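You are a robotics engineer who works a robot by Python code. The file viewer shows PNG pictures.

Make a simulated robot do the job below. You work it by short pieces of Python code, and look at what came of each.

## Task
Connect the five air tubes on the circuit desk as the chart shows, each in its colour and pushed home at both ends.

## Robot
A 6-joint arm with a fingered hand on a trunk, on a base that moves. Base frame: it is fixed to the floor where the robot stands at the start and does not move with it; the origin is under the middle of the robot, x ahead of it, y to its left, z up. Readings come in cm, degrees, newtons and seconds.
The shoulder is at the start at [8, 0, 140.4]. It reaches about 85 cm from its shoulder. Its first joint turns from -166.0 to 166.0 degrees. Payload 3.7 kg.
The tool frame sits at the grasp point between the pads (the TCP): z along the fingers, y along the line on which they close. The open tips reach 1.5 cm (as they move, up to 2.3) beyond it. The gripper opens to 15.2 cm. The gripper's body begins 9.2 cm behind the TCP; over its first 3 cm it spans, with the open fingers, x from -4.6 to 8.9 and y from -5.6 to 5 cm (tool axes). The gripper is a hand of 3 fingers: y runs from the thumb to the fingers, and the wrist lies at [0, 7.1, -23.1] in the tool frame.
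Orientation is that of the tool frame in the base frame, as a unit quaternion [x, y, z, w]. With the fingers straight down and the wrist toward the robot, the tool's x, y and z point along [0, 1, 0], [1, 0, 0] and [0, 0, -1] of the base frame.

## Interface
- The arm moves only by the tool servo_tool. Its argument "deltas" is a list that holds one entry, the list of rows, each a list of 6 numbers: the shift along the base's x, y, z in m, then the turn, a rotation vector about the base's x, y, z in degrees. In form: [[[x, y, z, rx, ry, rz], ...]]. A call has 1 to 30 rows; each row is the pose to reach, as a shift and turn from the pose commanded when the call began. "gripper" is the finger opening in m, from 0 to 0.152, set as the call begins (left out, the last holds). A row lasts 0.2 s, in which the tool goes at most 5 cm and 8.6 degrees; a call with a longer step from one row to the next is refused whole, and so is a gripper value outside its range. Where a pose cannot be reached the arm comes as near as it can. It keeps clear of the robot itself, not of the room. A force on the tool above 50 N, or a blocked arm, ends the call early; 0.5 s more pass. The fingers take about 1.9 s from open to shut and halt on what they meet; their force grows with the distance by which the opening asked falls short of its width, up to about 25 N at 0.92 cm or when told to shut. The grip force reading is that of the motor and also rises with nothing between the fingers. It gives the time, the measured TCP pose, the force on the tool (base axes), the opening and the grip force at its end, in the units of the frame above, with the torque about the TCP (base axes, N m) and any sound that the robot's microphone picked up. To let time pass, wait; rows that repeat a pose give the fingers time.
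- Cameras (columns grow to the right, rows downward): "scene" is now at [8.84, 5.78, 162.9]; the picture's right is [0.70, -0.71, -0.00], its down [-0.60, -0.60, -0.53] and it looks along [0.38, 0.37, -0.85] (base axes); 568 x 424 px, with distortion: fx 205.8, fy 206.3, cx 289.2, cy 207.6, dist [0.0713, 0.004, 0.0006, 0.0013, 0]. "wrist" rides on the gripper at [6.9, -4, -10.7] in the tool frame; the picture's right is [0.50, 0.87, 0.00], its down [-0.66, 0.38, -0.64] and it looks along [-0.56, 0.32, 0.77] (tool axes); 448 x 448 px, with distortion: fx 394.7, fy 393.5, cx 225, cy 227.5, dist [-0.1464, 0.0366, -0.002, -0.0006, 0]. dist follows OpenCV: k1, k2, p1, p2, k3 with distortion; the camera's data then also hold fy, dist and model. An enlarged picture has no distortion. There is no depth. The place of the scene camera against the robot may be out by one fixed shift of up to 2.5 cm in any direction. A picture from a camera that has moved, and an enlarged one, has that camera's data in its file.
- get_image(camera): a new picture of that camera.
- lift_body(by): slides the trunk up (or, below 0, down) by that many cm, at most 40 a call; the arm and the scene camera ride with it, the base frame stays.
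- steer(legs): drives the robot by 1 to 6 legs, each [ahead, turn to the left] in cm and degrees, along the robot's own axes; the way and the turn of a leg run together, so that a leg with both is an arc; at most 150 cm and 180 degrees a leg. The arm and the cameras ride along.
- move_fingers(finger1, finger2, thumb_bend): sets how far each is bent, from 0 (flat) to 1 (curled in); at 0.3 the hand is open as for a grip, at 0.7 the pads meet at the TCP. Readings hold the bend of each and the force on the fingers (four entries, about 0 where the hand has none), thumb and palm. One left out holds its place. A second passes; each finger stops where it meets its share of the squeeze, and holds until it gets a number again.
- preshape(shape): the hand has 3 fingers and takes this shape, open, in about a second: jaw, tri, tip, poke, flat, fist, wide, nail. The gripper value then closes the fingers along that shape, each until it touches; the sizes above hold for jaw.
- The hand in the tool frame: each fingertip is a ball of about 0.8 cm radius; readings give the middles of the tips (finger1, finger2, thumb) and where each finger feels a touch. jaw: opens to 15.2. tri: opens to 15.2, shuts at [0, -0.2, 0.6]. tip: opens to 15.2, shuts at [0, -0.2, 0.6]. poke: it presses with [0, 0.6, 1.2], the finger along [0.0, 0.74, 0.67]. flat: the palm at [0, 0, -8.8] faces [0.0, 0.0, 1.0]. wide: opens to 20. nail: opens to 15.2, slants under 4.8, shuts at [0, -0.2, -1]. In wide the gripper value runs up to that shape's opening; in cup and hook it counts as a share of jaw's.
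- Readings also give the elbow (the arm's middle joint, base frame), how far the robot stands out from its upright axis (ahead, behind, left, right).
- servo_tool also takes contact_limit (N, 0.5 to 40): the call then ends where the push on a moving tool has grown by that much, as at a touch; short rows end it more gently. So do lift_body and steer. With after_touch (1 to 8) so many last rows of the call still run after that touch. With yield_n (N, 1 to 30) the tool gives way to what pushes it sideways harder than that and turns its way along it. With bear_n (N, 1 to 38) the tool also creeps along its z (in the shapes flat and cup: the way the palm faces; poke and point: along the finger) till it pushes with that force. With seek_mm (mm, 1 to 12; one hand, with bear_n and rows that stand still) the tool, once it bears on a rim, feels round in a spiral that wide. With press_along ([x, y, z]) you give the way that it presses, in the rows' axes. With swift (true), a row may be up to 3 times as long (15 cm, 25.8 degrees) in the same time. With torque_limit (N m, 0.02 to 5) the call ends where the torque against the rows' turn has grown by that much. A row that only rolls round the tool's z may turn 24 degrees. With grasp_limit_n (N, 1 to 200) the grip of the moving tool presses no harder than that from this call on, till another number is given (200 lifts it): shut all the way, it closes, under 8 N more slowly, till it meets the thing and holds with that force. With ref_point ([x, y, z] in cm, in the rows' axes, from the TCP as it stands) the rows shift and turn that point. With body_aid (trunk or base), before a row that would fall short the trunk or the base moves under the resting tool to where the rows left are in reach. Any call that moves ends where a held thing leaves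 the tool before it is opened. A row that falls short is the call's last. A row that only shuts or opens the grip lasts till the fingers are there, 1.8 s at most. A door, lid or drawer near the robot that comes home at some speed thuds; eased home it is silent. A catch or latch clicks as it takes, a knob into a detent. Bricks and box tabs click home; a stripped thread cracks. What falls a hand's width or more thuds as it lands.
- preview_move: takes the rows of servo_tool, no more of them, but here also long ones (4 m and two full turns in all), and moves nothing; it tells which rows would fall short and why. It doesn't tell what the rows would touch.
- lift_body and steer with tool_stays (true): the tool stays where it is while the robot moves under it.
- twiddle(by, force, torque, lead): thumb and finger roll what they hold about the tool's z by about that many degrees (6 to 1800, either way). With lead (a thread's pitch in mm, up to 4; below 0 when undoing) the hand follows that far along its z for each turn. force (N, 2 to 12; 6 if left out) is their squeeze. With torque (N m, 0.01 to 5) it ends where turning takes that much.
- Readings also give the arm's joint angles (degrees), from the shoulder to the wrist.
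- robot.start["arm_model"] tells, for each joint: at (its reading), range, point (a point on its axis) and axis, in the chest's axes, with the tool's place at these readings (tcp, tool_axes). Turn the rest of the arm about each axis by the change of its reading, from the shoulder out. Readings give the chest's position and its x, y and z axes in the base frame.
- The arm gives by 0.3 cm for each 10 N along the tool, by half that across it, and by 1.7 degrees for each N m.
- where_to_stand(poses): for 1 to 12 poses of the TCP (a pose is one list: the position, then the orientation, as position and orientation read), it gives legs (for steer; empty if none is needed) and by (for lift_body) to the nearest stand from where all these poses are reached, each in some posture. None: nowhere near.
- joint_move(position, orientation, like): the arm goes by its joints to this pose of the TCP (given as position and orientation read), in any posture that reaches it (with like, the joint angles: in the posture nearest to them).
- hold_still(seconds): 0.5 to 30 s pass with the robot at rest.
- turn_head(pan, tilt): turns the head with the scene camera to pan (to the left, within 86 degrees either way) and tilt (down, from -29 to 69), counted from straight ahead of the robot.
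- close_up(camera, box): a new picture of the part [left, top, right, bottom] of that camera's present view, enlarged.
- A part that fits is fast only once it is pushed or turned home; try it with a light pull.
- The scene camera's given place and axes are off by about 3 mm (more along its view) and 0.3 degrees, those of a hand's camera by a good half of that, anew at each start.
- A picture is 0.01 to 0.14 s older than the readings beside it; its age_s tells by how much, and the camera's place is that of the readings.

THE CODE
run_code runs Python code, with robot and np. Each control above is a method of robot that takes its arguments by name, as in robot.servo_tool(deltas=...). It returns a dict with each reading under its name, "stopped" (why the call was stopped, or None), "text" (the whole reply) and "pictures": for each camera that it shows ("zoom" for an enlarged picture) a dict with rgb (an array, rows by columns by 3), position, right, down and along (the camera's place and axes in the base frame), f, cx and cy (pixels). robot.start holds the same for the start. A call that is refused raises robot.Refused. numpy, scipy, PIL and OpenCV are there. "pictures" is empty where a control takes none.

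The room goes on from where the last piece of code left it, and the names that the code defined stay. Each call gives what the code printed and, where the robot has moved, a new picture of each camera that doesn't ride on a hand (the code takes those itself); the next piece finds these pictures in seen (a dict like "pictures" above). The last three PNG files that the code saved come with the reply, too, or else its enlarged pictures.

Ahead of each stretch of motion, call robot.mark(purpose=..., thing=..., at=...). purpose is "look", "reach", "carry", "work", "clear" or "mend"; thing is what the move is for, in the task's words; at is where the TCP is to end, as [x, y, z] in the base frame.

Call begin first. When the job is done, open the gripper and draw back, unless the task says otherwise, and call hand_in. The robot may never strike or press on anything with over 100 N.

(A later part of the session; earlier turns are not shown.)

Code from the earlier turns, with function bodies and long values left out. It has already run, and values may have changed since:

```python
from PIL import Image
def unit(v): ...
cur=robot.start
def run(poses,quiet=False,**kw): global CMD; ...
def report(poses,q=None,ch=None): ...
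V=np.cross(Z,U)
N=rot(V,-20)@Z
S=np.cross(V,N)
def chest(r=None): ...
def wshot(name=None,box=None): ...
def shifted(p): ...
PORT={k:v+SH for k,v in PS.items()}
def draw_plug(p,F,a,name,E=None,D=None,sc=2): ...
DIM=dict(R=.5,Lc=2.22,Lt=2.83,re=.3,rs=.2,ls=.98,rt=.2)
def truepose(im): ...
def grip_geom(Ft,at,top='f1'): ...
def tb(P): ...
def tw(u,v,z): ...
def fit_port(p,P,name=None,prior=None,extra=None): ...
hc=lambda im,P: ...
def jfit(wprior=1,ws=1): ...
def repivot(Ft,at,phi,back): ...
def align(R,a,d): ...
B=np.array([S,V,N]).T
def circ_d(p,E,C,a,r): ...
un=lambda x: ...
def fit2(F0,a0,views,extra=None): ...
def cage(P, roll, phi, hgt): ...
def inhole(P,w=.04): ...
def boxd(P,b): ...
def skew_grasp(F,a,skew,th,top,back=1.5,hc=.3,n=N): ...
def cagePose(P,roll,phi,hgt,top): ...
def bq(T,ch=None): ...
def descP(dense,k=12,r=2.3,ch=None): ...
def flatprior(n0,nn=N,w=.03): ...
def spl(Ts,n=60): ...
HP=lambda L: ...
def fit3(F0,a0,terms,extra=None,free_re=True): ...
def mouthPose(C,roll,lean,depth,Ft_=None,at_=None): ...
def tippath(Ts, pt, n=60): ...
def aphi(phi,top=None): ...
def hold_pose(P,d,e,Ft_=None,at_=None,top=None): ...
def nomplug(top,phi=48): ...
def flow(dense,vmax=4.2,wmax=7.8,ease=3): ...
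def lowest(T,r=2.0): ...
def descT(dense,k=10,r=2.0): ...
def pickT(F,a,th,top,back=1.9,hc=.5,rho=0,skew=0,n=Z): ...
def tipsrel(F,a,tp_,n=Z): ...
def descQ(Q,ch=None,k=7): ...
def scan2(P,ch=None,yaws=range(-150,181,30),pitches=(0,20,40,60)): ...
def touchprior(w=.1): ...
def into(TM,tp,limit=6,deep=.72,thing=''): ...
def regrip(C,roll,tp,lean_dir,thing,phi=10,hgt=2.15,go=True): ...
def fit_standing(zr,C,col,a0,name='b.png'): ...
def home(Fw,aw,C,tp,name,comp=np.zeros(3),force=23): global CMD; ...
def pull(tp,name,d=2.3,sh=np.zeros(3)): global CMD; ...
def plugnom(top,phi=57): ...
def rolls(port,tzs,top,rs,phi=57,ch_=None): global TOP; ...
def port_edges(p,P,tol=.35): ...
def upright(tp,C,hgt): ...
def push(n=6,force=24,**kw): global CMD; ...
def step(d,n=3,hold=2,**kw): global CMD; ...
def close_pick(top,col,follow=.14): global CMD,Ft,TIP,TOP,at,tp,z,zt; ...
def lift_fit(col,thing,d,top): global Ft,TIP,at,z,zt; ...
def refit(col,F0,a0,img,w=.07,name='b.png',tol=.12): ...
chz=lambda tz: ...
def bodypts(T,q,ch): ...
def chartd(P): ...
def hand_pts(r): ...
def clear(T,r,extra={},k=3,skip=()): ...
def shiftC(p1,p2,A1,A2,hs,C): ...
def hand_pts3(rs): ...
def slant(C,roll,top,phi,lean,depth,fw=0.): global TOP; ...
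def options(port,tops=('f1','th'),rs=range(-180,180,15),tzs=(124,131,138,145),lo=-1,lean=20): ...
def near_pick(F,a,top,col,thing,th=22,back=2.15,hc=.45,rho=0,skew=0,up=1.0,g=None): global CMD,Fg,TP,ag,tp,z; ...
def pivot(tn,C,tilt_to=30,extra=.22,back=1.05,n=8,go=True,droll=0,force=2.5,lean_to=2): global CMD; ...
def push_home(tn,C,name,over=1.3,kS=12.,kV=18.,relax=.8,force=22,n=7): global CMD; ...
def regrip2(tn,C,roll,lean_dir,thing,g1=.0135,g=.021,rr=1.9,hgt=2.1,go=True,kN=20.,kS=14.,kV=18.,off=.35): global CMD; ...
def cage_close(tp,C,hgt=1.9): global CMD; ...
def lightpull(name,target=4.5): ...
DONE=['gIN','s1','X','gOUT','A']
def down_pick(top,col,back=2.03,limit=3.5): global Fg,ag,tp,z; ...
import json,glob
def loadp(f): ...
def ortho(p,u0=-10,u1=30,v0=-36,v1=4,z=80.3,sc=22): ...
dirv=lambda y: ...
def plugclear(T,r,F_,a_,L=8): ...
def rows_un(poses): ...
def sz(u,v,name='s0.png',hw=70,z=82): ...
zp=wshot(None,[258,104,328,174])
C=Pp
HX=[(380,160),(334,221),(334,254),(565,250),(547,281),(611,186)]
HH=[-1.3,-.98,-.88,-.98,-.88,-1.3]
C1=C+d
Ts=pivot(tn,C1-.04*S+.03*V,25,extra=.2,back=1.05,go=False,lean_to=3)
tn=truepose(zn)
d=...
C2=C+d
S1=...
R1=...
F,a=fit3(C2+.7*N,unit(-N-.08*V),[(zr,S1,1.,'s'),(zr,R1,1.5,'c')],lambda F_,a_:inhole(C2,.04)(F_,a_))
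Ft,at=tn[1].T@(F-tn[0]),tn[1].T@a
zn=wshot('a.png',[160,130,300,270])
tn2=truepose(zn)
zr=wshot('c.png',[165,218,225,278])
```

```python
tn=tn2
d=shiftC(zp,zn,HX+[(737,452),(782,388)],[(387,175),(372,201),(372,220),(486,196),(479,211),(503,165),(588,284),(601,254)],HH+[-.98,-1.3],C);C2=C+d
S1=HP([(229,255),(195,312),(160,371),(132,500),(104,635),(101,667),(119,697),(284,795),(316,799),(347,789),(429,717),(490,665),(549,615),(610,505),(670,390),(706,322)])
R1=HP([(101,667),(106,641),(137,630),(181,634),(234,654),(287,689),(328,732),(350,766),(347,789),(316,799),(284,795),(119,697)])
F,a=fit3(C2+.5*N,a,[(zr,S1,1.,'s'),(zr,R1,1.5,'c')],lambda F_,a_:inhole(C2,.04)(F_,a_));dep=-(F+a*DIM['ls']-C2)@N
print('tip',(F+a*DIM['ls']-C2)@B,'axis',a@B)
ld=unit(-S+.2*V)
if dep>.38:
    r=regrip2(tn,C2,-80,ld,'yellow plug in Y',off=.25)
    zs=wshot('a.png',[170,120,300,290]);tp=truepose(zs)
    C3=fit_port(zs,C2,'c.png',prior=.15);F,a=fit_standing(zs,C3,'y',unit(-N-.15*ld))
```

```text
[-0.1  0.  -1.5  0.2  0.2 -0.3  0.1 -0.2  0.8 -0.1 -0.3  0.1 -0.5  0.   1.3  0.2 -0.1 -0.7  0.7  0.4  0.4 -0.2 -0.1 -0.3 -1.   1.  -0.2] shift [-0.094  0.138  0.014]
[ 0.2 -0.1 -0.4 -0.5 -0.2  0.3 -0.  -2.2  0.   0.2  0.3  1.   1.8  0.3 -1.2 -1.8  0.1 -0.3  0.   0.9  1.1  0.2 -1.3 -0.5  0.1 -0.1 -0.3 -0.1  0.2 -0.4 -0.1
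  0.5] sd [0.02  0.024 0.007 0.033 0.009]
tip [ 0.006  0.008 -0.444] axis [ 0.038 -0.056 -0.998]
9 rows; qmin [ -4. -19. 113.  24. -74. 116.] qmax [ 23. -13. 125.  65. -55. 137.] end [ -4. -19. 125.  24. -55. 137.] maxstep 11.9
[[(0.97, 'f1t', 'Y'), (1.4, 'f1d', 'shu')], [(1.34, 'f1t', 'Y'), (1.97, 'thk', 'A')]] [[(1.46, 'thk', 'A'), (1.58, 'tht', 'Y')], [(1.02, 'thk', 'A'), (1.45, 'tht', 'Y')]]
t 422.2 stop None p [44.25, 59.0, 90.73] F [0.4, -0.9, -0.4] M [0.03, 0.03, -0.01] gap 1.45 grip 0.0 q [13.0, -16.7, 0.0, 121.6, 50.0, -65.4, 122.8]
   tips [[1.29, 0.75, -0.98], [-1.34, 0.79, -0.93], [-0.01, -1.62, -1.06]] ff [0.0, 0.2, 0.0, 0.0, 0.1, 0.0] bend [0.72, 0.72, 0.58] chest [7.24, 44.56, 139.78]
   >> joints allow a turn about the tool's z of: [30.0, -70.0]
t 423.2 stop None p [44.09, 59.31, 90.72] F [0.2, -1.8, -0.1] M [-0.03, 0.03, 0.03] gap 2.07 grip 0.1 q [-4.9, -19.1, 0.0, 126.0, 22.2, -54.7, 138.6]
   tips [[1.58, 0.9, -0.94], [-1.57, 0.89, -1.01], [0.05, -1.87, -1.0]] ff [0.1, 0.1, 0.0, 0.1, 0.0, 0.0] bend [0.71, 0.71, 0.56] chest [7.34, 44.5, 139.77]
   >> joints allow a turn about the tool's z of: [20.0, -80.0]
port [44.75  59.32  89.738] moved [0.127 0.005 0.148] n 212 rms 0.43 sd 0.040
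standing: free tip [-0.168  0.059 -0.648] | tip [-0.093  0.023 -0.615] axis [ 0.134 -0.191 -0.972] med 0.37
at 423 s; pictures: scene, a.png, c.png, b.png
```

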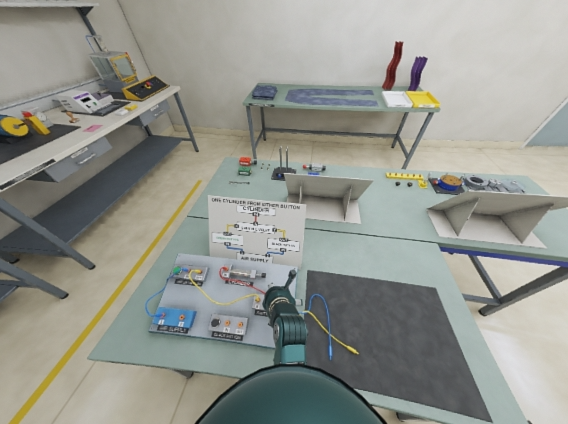

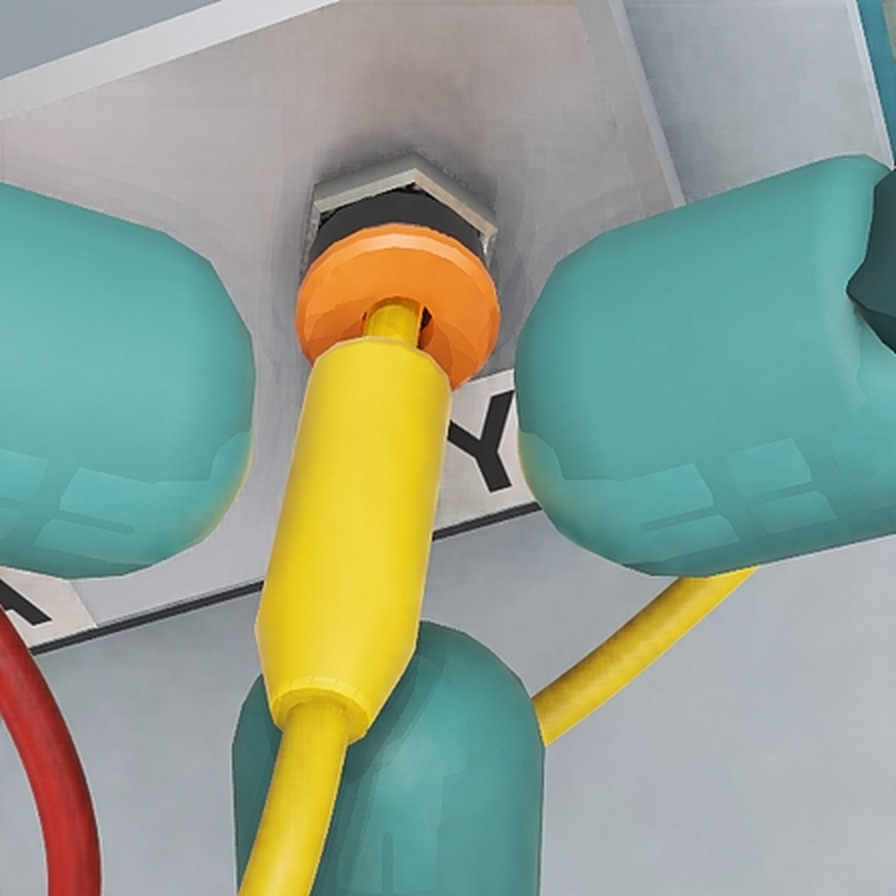

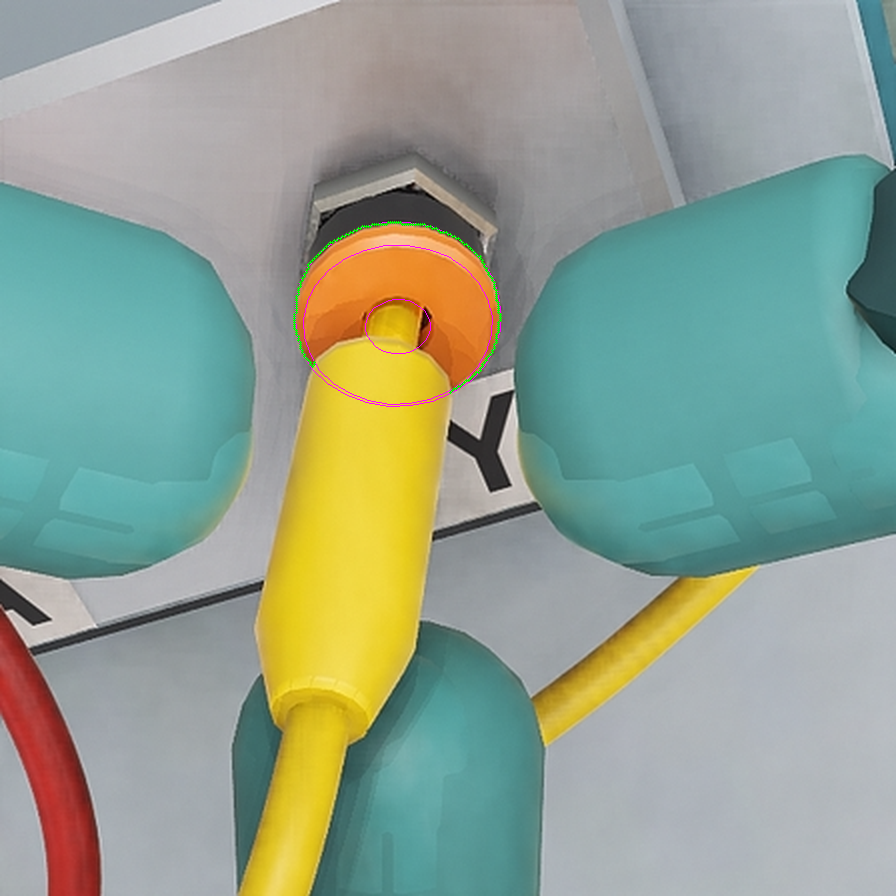

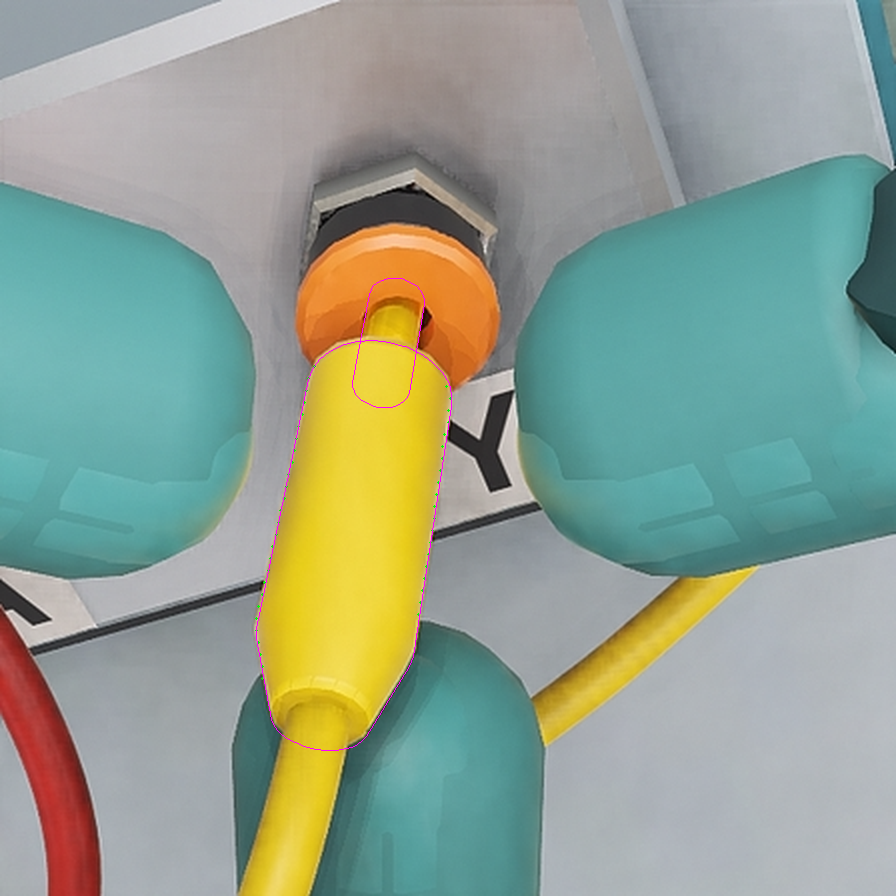

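```python
robot.mark(purpose='reach',thing='yellow plug in Y',at=[float(x) for x in C3+1.9*N])
zc=zs;r=cage_close(tp,C3)
zs=wshot('a.png',[175,140,285,280]);t2=truepose(zs);C4=fit_port(zs,C3,None,prior=.08);zr=wshot('b.png',[195,228,250,283])
print('tool axis',t2[1][:,2]@B,'tips centre',(t2[0]+t2[1]@np.mean(cur['fingertips'],0)-C4)@B)
```

```text
t 424.9 stop None p [44.28, 59.28, 90.72] F [-0.7, -1.3, 0.7] M [-0.01, 0.02, 0.0] gap 0.65 grip 25.5 q [-3.9, -18.7, 0.0, 125.5, 23.5, -54.9, 137.6]
   tips [[0.53, 0.28, -1.0], [-1.26, 0.7, -1.1], [0.01, -1.11, -1.1]] ff [18.8, 20.5, 0.0, 0.1, 19.5, 0.0] bend [0.76, 0.73, 0.93] chest [7.31, 44.45, 139.77]
   >> touch: [[-0.03, 0.19, -0.25], [-0.86, 0.11, -0.51], [-0.38, -0.62, -0.47]]
   >> joints allow a turn about the tool's z of: [20.0, -80.0]
F [-0.651 -1.132  0.982]
port [44.65  59.355 89.825] moved [-0.1    0.035  0.087] n 104 rms 0.48 sd 0.119
tool axis [ 0. -0. -1.] tips centre [-0.117  0.156  2.01 ]
at 425 s; pictures: scene, a.png, b.png
```

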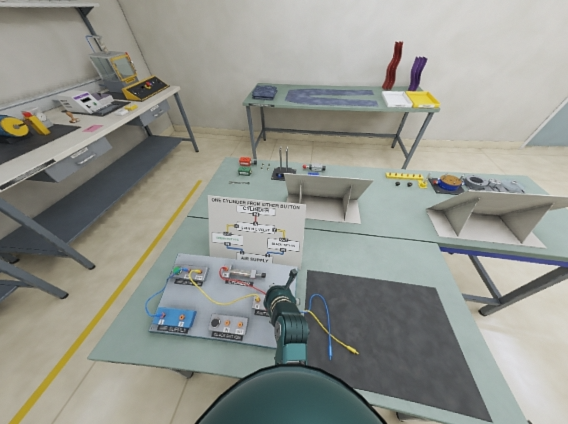

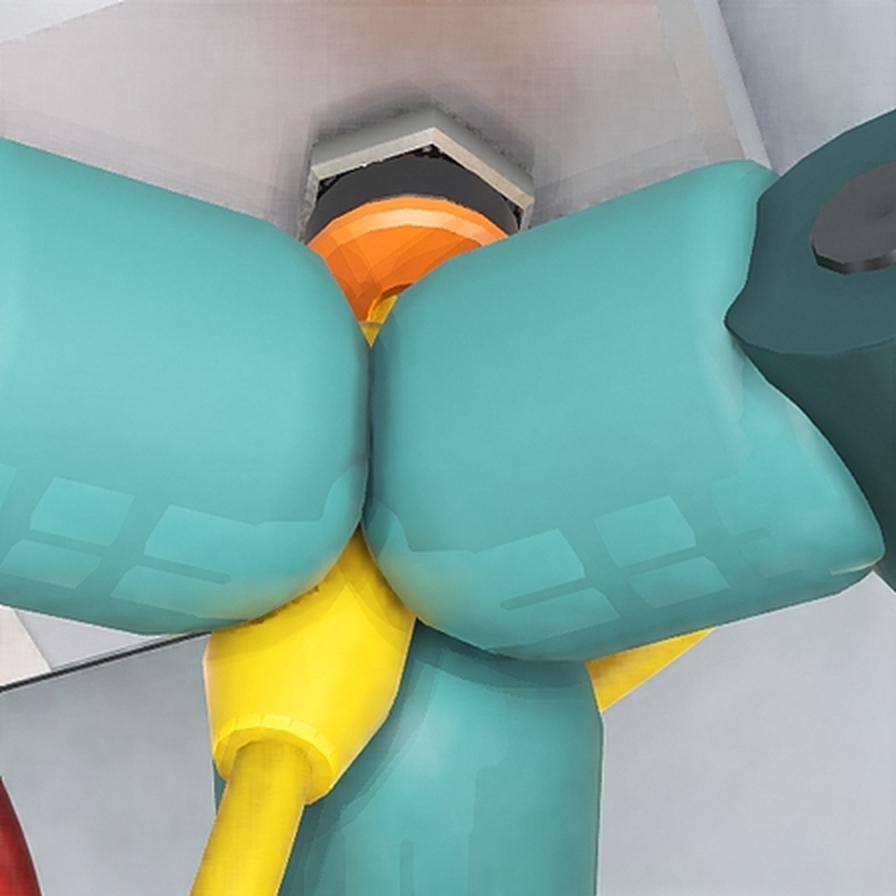

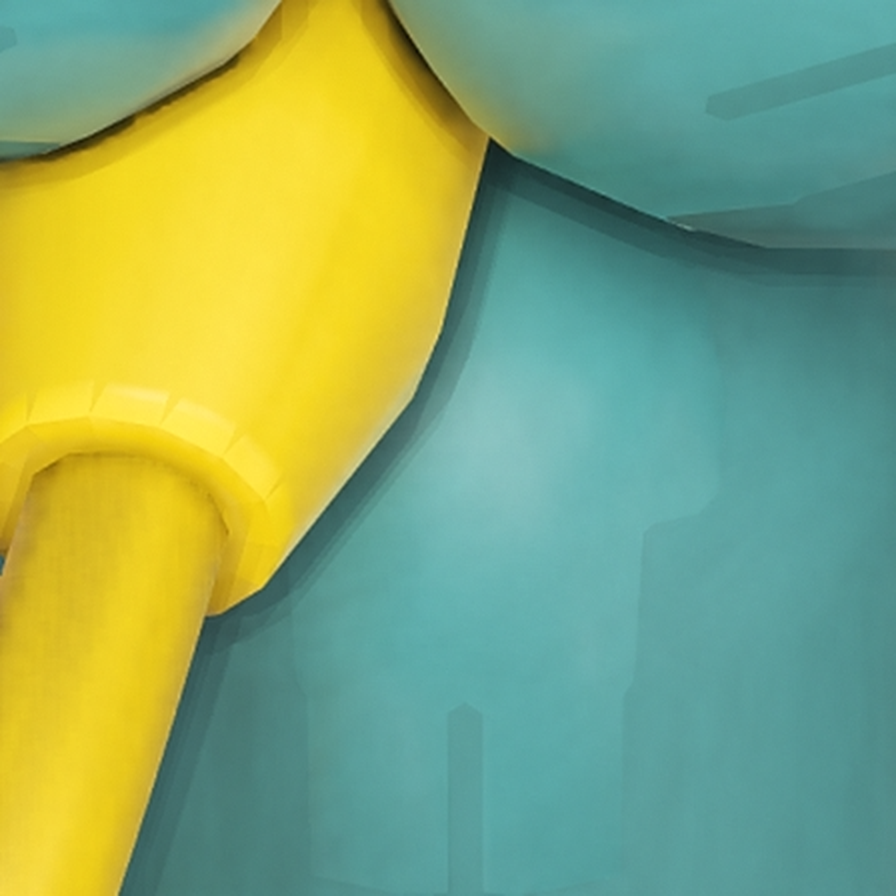

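```python
zr=wshot('b.png',[186,222,241,277])
```

```text
at 425 s; pictures: b.png
```

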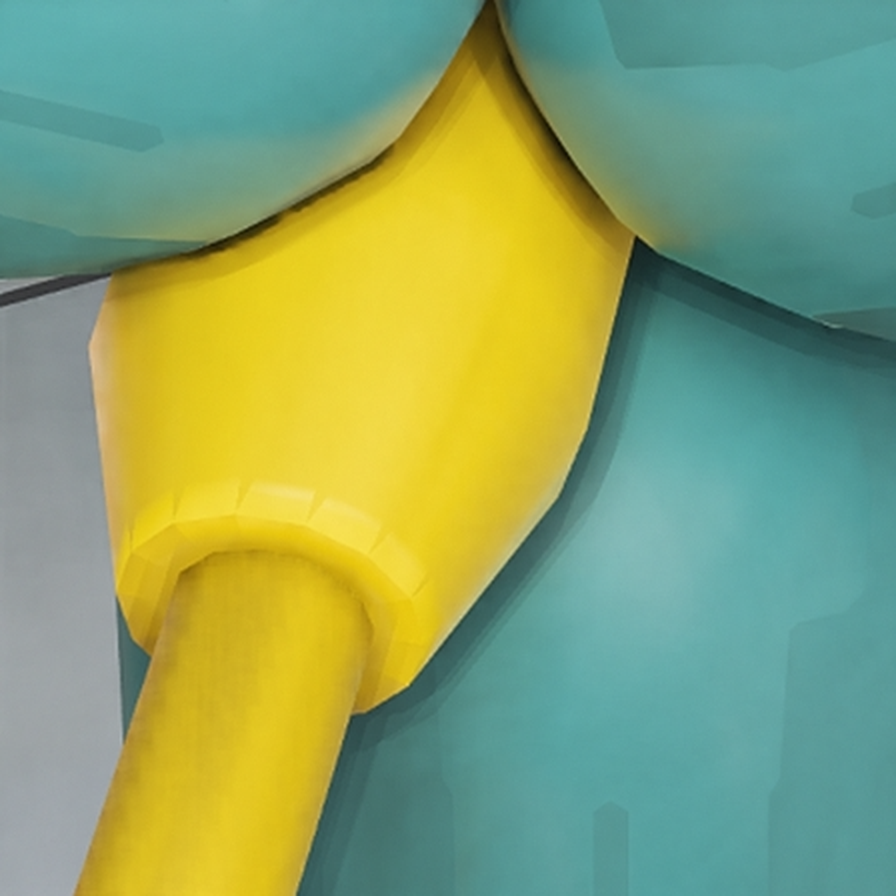

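```python
d=shiftC(zc,zs,[(314,184),(313,203),(321,213),(416,152),(415,169),(413,183),(497,207),(495,225)],[(313,145),(312,167),(320,179),(433,108),(433,127),(431,143),(533,175),(532,198)],[-1.3,-.98,-.88,-1.3,-.98,-.88,-1.3,-.98],C3)
C5=C3+d;print((C5-C4)@B)
S1=HP([(110,276),(100,312),(89,347),(102,470),(117,596),(132,638),(152,657),(353,713),(366,712),(409,686),(480,595),(558,496),(587,430),(610,335),(634,238)])
R1=HP([(117,596),(131,553),(174,524),(237,515),(306,526),(367,556),(410,599),(422,647),(409,686),(366,712),(132,638)])
F,a=fit3(C5+.5*N,unit(-N-.15*V),[(zr,S1,1.,'s'),(zr,R1,1.5,'c')],lambda F_,a_:inhole(C5,.04)(F_,a_))
print('tip',(F+a*DIM['ls']-C5)@B,'axis',a@B);draw_plug(zs,F,a,'b.png')
Ft,at=t2[1].T@(F-t2[0]),t2[1].T@a;grip_geom(Ft,at)
```

```text
[-0.3 -0.5 -0.7  0.7  0.3  1.   1.6 -0.8  0.4  0.8  0.1  1.5  0.1 -2.  -1.3 -2.2 -0.1  0.4  0.3 -0.5  0.2  0.4 -0.4 -0.2 -1.   0.4  0.2] shift [-0.088  0.068  0.059]
[-0.032  0.014 -0.053]
[-1.4 -1.7  2.1  1.5  0.3  0.3 -1.3 -1.5  0.   0.5  0.7  1.4 -0.1 -0.4 -0.5 -0.1 -0.1  0.   0.   0.3  0.1 -0.1 -1.   0.  -0.2  0.   0.  -0.4 -0.4  0.8] sd [0.042 0.031 0.01  0.027 0.009]
tip [-0.007 -0.016 -0.438] axis [ 0.029 -0.202 -0.979]
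plug in tool [-0.237 -0.104  0.496] [0.174 0.107 0.979] phi 11.8 lat 0.03 yaw 0.3
   f1 (fwd,lat,up) [-1.29  -0.042  1.143]
   f2 (fwd,lat,up) [-1.654  1.217 -0.15 ]
   th (fwd,lat,up) [-1.627 -0.986  0.044]
   touch f1 [-0.662  0.155  0.471]
   touch f2 [-1.07   0.503 -0.219]
   touch th [-1.025 -0.37  -0.177]
at 425 s; pictures: b.png
```

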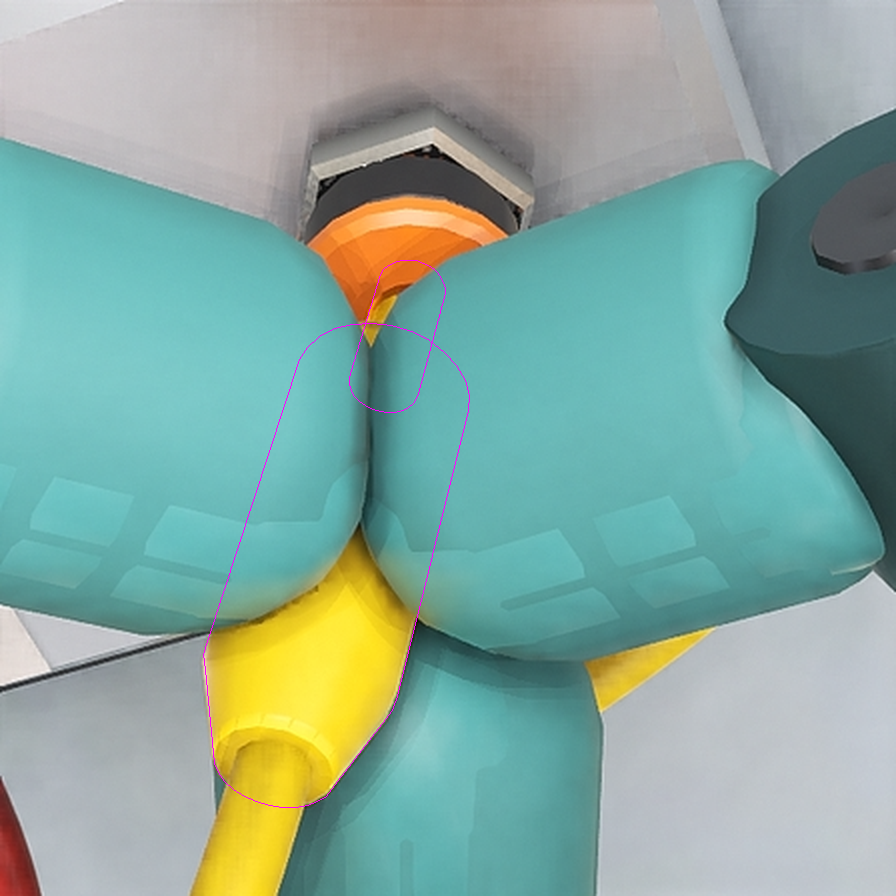

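```python
r=push_home(t2,C5,'yellow plug at Y',over=1.0,relax=.5,force=24)
zs=wshot('a.png',[175,140,285,280]);t3=truepose(zs);print('moved',(t3[0]+t3[1]@Ft-(t2[0]+t2[1]@Ft))@B)
```

```text
turn [11.668  1.699  0.   ] shift [-0.027 -0.031  0.   ]
t 426.6 stop None p [44.71, 58.96, 90.04] F [-7.4, -3.8, 20.1] M [0.08, 0.03, 0.04] gap 0.65 grip 25.3 q [11.0, -16.1, 0.0, 119.5, 47.9, -62.6, 121.8]
   tips [[0.61, 0.27, -1.16], [-1.26, 0.7, -1.1], [0.01, -1.11, -1.1]] ff [27.4, 24.8, 0.0, 0.0, 25.1, 0.0] bend [0.76, 0.73, 0.93] chest [6.93, 44.31, 139.82]
   >> mean force: [-5.96, -3.76, 15.7]
   >> touch: [[-0.05, 0.09, -0.39], [-0.89, 0.12, -0.71], [-0.44, -0.62, -0.49]]
   >> joints allow a turn about the tool's z of: [30.0, -80.0]
   >> heard: snap
F [-0.656 -2.232 21.629] heard snap
moved [ 0.028 -0.209 -0.726]
at 427 s; pictures: scene, a.png
```

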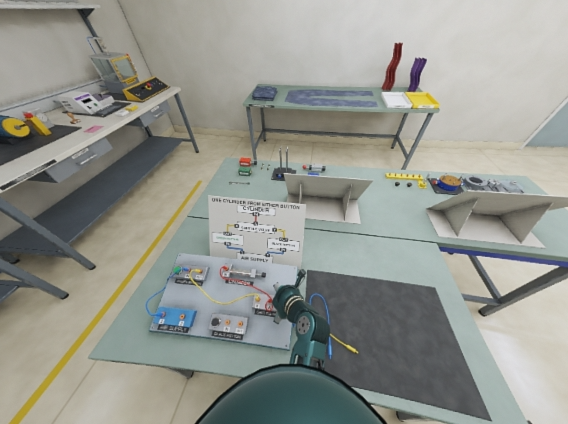

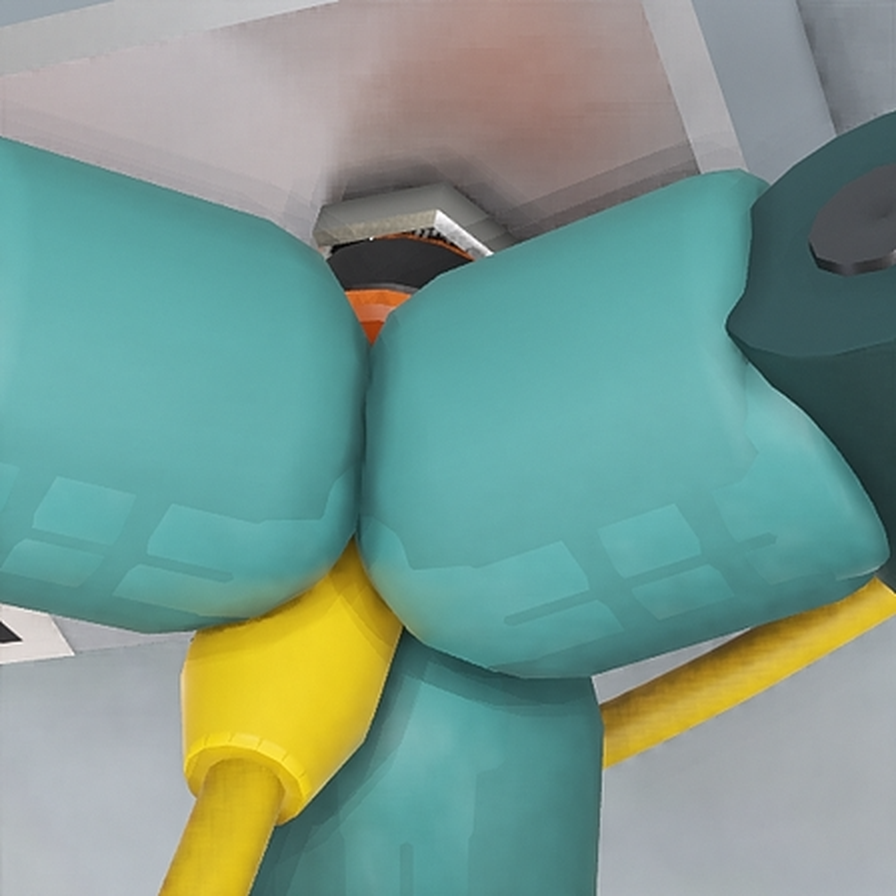

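```python
f=lightpull('yellow plug at Y',target=4.7)
zs=wshot('a.png',[175,140,285,280]);t5=truepose(zs);print('moved',(t5[0]-t3[0])@B)
```

```text
F [-1.8 -3.2  4.9] now [-1.8 -3.2  4.9] stop None heard None
k 18.454015623734186
F [ 2.  -2.6 -0.3] now [ 1.4 -2.3 -0.9] stop None heard None
F [ 2.7 -1.8 -2.4] now [ 3.3 -1.4 -3.9] stop None heard None
moved [-0.046 -0.042  0.253]
at 430 s; pictures: scene, a.png
```

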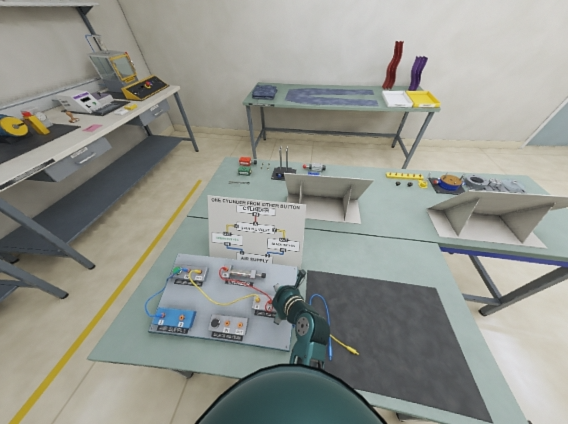

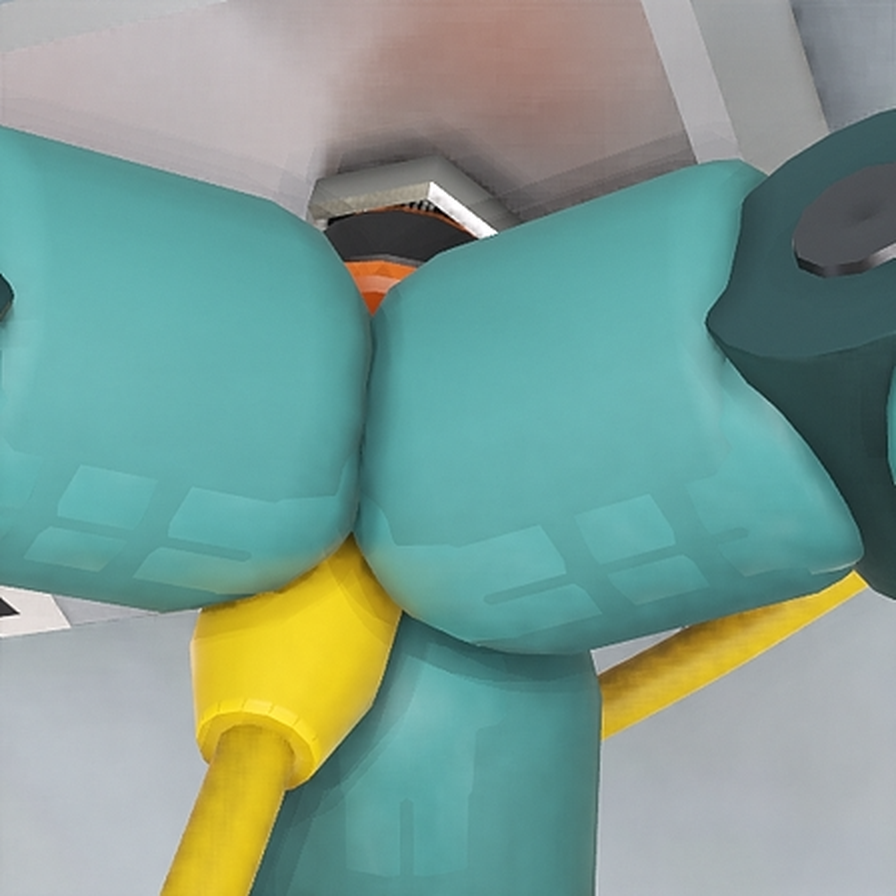

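```python
DONE.append('Y');CMD=(t5[0]+.2*N-.15*S+.08*V,t5[1]);c0=(t5[0],t5[1]);dv=unit(N+.12*S-.1*V)
robot.mark(purpose='clear',thing='yellow plug at Y',at=[float(x) for x in c0[0]+7.5*dv])
ps=[c0,c0,(c0[0]+.1*N,c0[1])]+[(c0[0]+x*N+max(0,x-1.6)*(.15*S-.15*V),c0[1]) for x in (.6,1.6,3,4.8,6.5,7.5)];report(ps)
r=run(ps,gripper=0.0215)
w=wshot('a.png');zz=sz(8,-8,hw=55);Image.fromarray(ortho(shifted(zz),v0=-32,v1=8)).save('b.png')
```

```text
9 rows; qmin [ 11. -17. 121.  45. -78. 123.] qmax [ 14. -16. 137.  47. -63. 133.] end [ 14. -16. 137.  45. -78. 133.] maxstep 3.8
t 432.1 stop None p [43.04, 57.73, 97.72] F [-0.5, 0.4, -0.4] M [-0.01, -0.02, 0.01] gap 2.21 grip 0.0 q [14.4, -15.4, 0.0, 137.1, 44.7, -77.9, 133.7]
   tips [[1.68, 1.01, -0.98], [-1.67, 0.98, -0.95], [-0.03, -1.87, -1.03]] ff [0.1, 0.1, 0.0, 0.1, 0.0, 0.0] bend [0.7, 0.7, 0.57] chest [7.2, 44.54, 139.73]
   >> joints allow a turn about the tool's z of: [30.0, -50.0]
at 432 s; pictures: scene, a.png, s0.png, b.png
```

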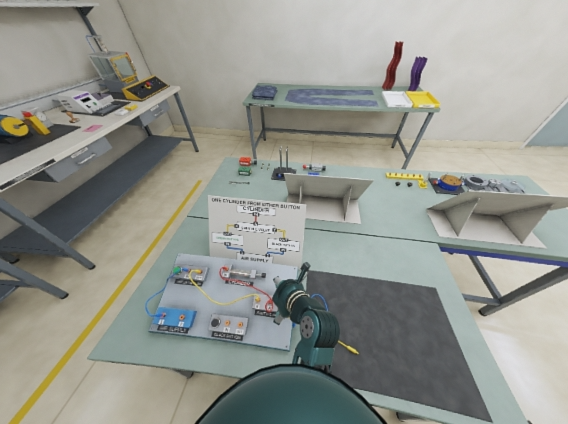

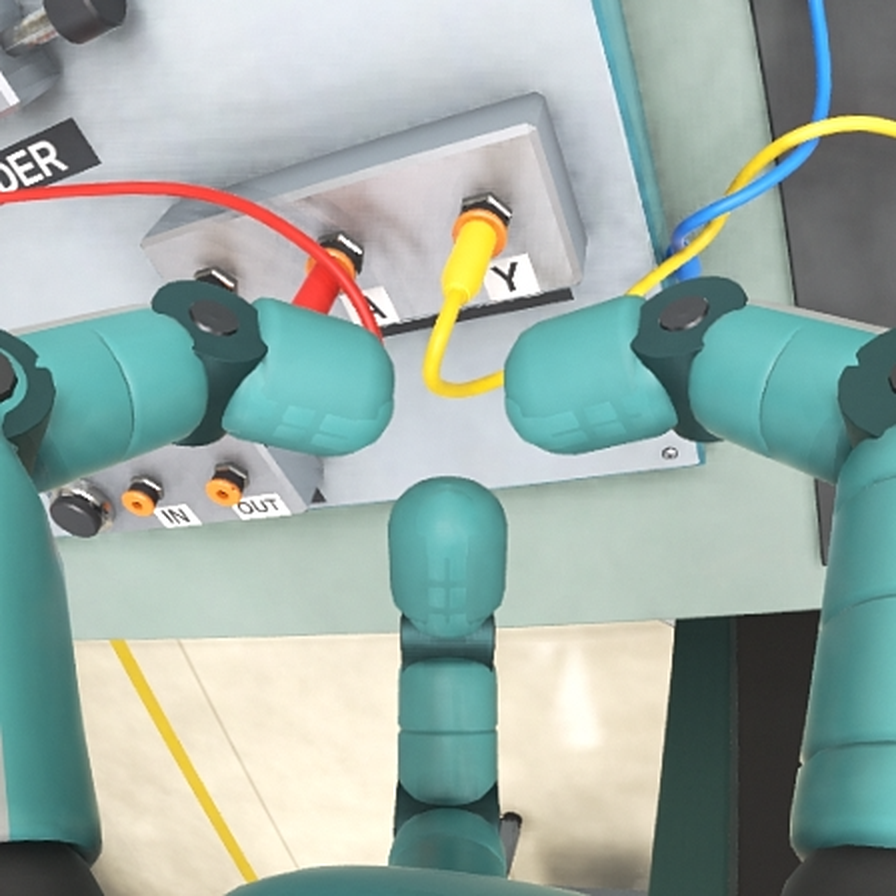

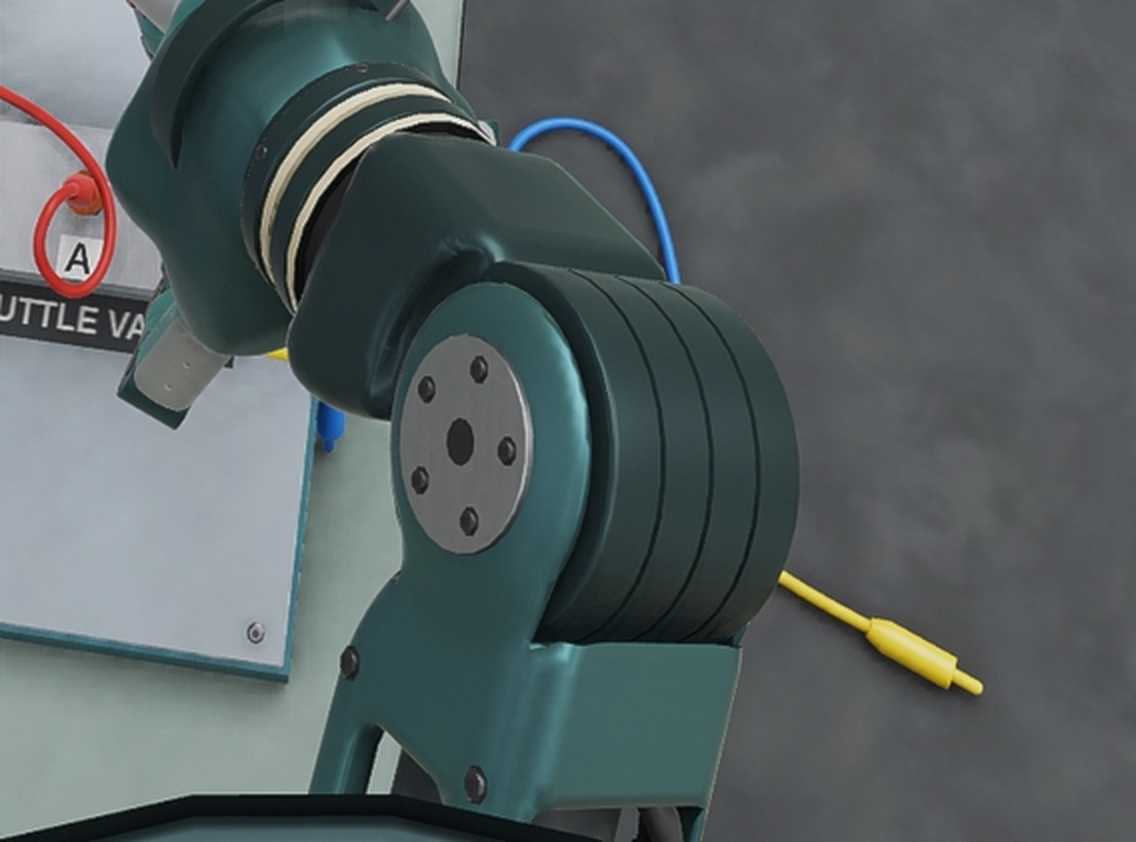

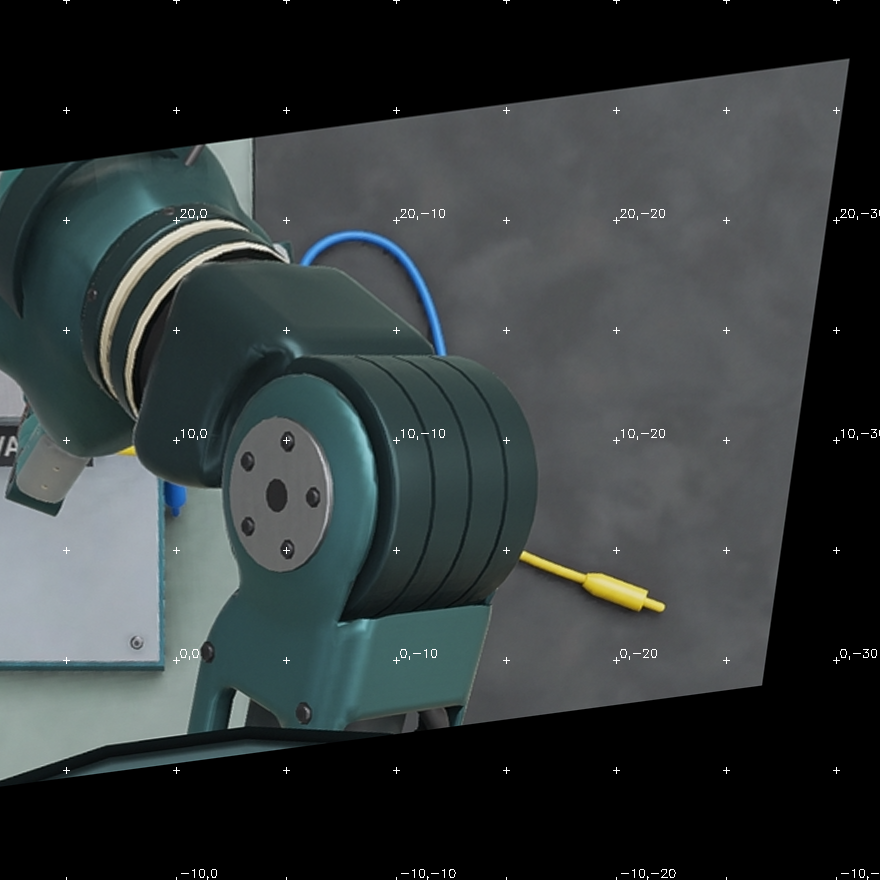

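```python
fs=sorted(glob.glob('pics/*_scene.json'));
for f in fs[-8:]: print(f)
best_=loadp(fs[-6]);Image.fromarray(ortho(shifted(best_),v0=-32,v1=8)).save('b.png')
zz=wshot('a.png',[290,10,447,167])
```

```text
pics/743_scene.json
pics/747_scene.json
pics/751_scene.json
pics/755_scene.json
pics/759_scene.json
pics/764_scene.json
pics/767_scene.json
pics/769_scene.json
at 432 s; pictures: b.png, a.png
```

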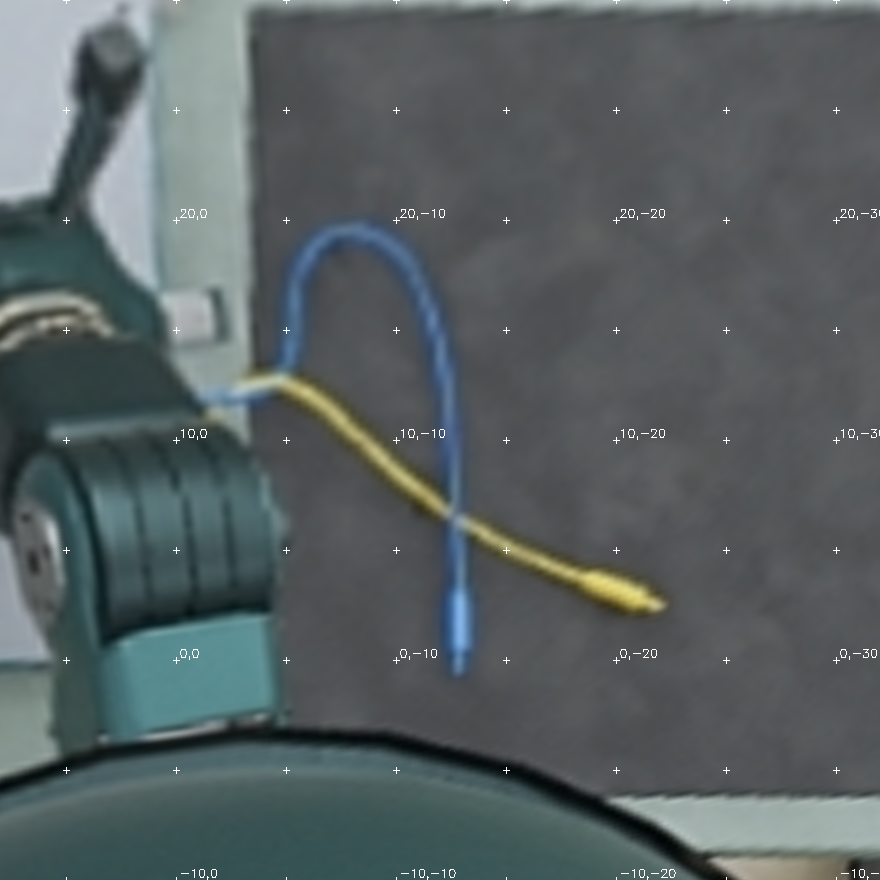

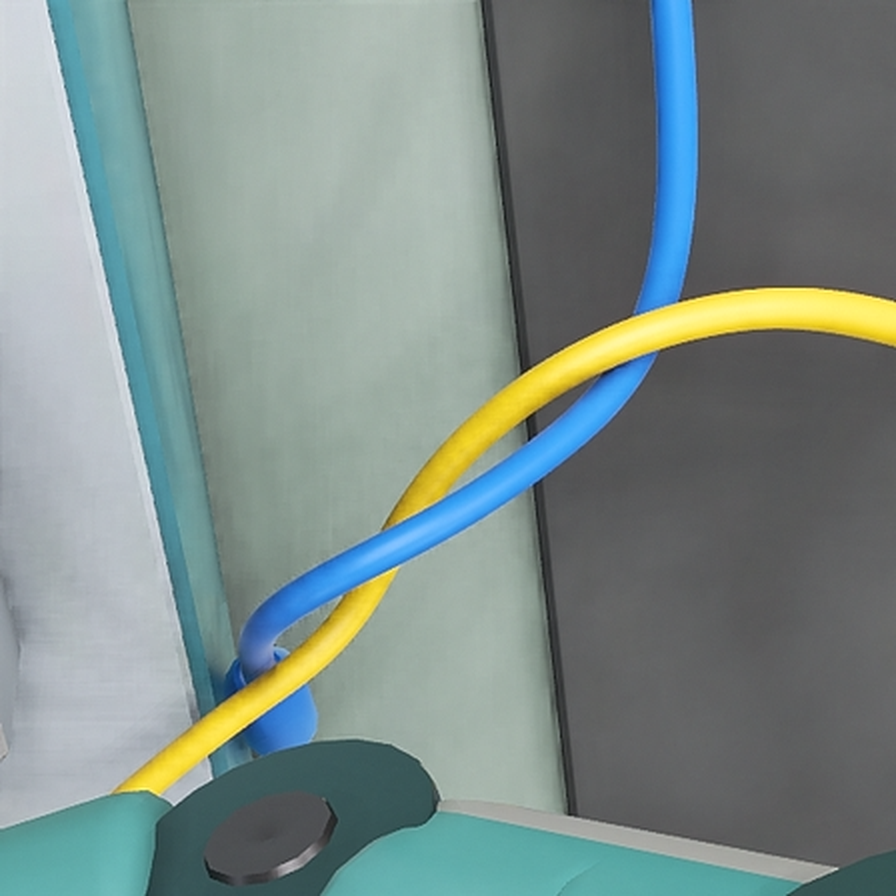

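```python
hd=chest()[1];fw=np.array([np.cos(np.radians(hd)),np.sin(np.radians(hd)),0])
def chb(back,tz): c=chest()[0]-back*fw;return (np.r_[c[:2],tz],hd)
TOP='f1'
poses={'b1b':pickT(tw(.5,-12.8,80.67),dirv(180),22,'f1',1.9,.45),'y1b':pickT(tw(2.7,-21.2,80.67),dirv(-112),22,'f1',1.9,.45),'b1a':pickT(tw(0,-6,80.67),dirv(-95),22,'f1',1.9,.45)}
for p_,ros in (('bIN',(-45,-60)),('s2',(-45,-60)),('bOUT',(-65,-80))):
    for ro in ros:
        Cc=PORT[p_]+.2*N;poses[f'{p_}{ro}s']=slant(Cc,ro,'f1',61,20,.25,.05);poses[f'{p_}{ro}c']=cagePose(Cc,ro,0,1.9,'f1')
for k,T in poses.items():
    print(k.ljust(9),*[f'{b}/{tz}:{(bq(T,chb(b,tz)) or (0,None))[1]}' for b,tz in ((0,140),(6,140),(10,140),(10,134))])
for p_,ros,dn in (('bIN',(-40,-50,-60,-75),[]),('bOUT',(-60,-70,-80),['bIN'])):
    DONE+=dn
    for ro in ros:
        Cc=PORT[p_]+.2*N;print(p_,ro,clear(slant(Cc,ro,'f1',61,20,.3,.05),1.2,skip=(p_,)),clear(cagePose(Cc,ro,0,1.25,'f1'),1.9,skip=(p_,)))
    for x in dn: DONE.remove(x)
```

```text
b1b       0/140:(12, -3, 95, -33, -86, -136) 6/140:(10, 7, 83, -34, -85, -133) 10/140:(9, 14, 73, -34, -84, -130) 10/134:(9, 14, 87, -34, -95, -138)
y1b       0/140:(31, -11, 103, 5, -58, 135) 6/140:(25, -2, 94, 1, -58, 143) 10/140:(22, 4, 87, -1, -57, 146) 10/134:(22, 4, 100, -1, -70, 146)
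b1a       0/140:(-8, -24, 112, -10, -56, 162) 6/140:(-6, -14, 105, -8, -58, 159) 10/140:(-5, -7, 99, -7, -59, 158) 10/134:(-5, -7, 112, -7, -72, 156)
bIN-45s   0/140:(-15, -4, 99, 65, -76, 118) 6/140:(-12, 6, 88, 66, -78, 115) 10/140:(-11, 13, 79, 66, -78, 113) 10/134:(-11, 13, 92, 64, -84, 125)
bIN-45c   0/140:(-49, -11, 115, 4, -56, 148) 6/140:(-39, -4, 108, 13, -57, 137) 10/140:(-34, 1, 103, 17, -58, 132) 10/134:(-34, 3, 113, 15, -71, 136)
bIN-60s   0/140:(-15, -12, 103, 69, -61, 119) 6/140:(-12, -2, 93, 69, -64, 118) 10/140:(-10, 5, 86, 70, -65, 116) 10/134:(-10, 5, 99, 65, -70, 129)
bIN-60c   0/140:(-53, -12, 115, -11, -51, 172) 6/140:(-43, -5, 108, 0, -51, 159) 10/140:(-37, 0, 103, 5, -50, 152) 10/134:(-37, 2, 114, 4, -63, 153)
s2-45s    0/140:(-40, 10, 83, 58, -53, 129) 6/140:(-35, 19, 70, 63, -56, 121) 10/140:(-32, 26, 59, 66, -56, 115) 10/134:(-32, 24, 74, 59, -63, 129)
s2-45c    0/140:(-64, 12, 89, -10, -54, 167) 6/140:(-57, 17, 82, -3, -50, 158) 10/140:(-52, 21, 75, 2, -48, 152) 10/134:(-52, 22, 87, 1, -60, 152)
s2-60s    0/140:(-44, 3, 88, 56, -35, 137) 6/140:(-37, 11, 78, 63, -40, 128) 10/140:(-33, 17, 69, 67, -42, 121) 10/134:(-33, 16, 83, 55, -48, 138)
s2-60c    0/140:(-67, 12, 88, -25, -53, -170) 6/140:(-59, 17, 81, 162, 48, 1) 10/140:None 10/134:(-54, 21, 87, -12, -57, 172)
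bOUT-65s  0/140:(-3, -15, 105, 72, -67, 114) 6/140:(-2, -5, 96, 72, -68, 115) 10/140:(-2, 1, 89, 72, -68, 114) 10/134:(-2, 1, 102, 68, -72, 127)
bOUT-65c  0/140:(-47, -18, 119, -9, -48, 171) 6/140:(-36, -11, 113, 2, -49, 157) 10/140:(-31, -5, 108, 8, -50, 150) 10/134:(-31, -3, 119, 7, -63, 152)
bOUT-80s  0/140:(-5, -22, 106, 80, -50, 112) 6/140:(-4, -12, 99, 78, -52, 114) 10/140:(-3, -6, 93, 78, -52, 115) 10/134:(-3, -6, 107, 68, -56, 130)
bOUT-80c  0/140:(-52, -18, 118, -28, -49, -162) 6/140:None 10/140:None 10/134:None
bIN -40 [(0.5, 'f1k', 'blk'), (1.24, 'f1k', 'bOUT'), (1.71, 'tht', 'bbut')] [(0.6, 'tht', 'bbut'), (1.73, 'f1t', 'blk'), (2.06, 'f1k', 'bOUT')]
bIN -50 [(0.5, 'f1k', 'blk'), (0.69, 'f1k', 'bOUT'), (1.75, 'tht', 'bbut')] [(0.66, 'tht', 'bbut'), (1.64, 'f1k', 'bOUT'), (1.73, 'f1t', 'blk')]
bIN -60 [(0.08, 'f1k', 'bOUT'), (0.5, 'f1k', 'blk'), (1.82, 'tht', 'bbut')] [(0.75, 'tht', 'bbut'), (1.35, 'f1d', 'bOUT'), (1.73, 'f1t', 'blk')]
bIN -75 [(-0.47, 'f1l', 'bOUT'), (0.5, 'f1k', 'blk'), (1.97, 'cam', 'X')] [(1.03, 'tht', 'bbut'), (1.07, 'f1d', 'bOUT'), (1.73, 'f1t', 'blk')]
bOUT -60 [(0.48, 'f1k', 'blk'), (1.09, 'thk', 'bIN'), (1.17, 'f1m', 'shu')] [(0.13, 'thk', 'bIN'), (1.71, 'f1t', 'blk'), (2.92, 'thk', 'bbut')]
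bOUT -70 [(0.51, 'f1k', 'blk'), (1.49, 'thk', 'bIN'), (1.94, 'f1m', 'shu')] [(0.71, 'thk', 'bIN'), (1.71, 'f1t', 'blk'), (3.4, 'thk', 'bbut')]
bOUT -80 [(0.54, 'f1k', 'blk'), (1.88, 'cam', 'A'), (1.98, 'thk', 'bIN')] [(1.27, 'thk', 'bIN'), (1.71, 'f1t', 'blk'), (4.06, 'thk', 'bbut')]
at 432 s; pictures: none, as the robot has not moved
```

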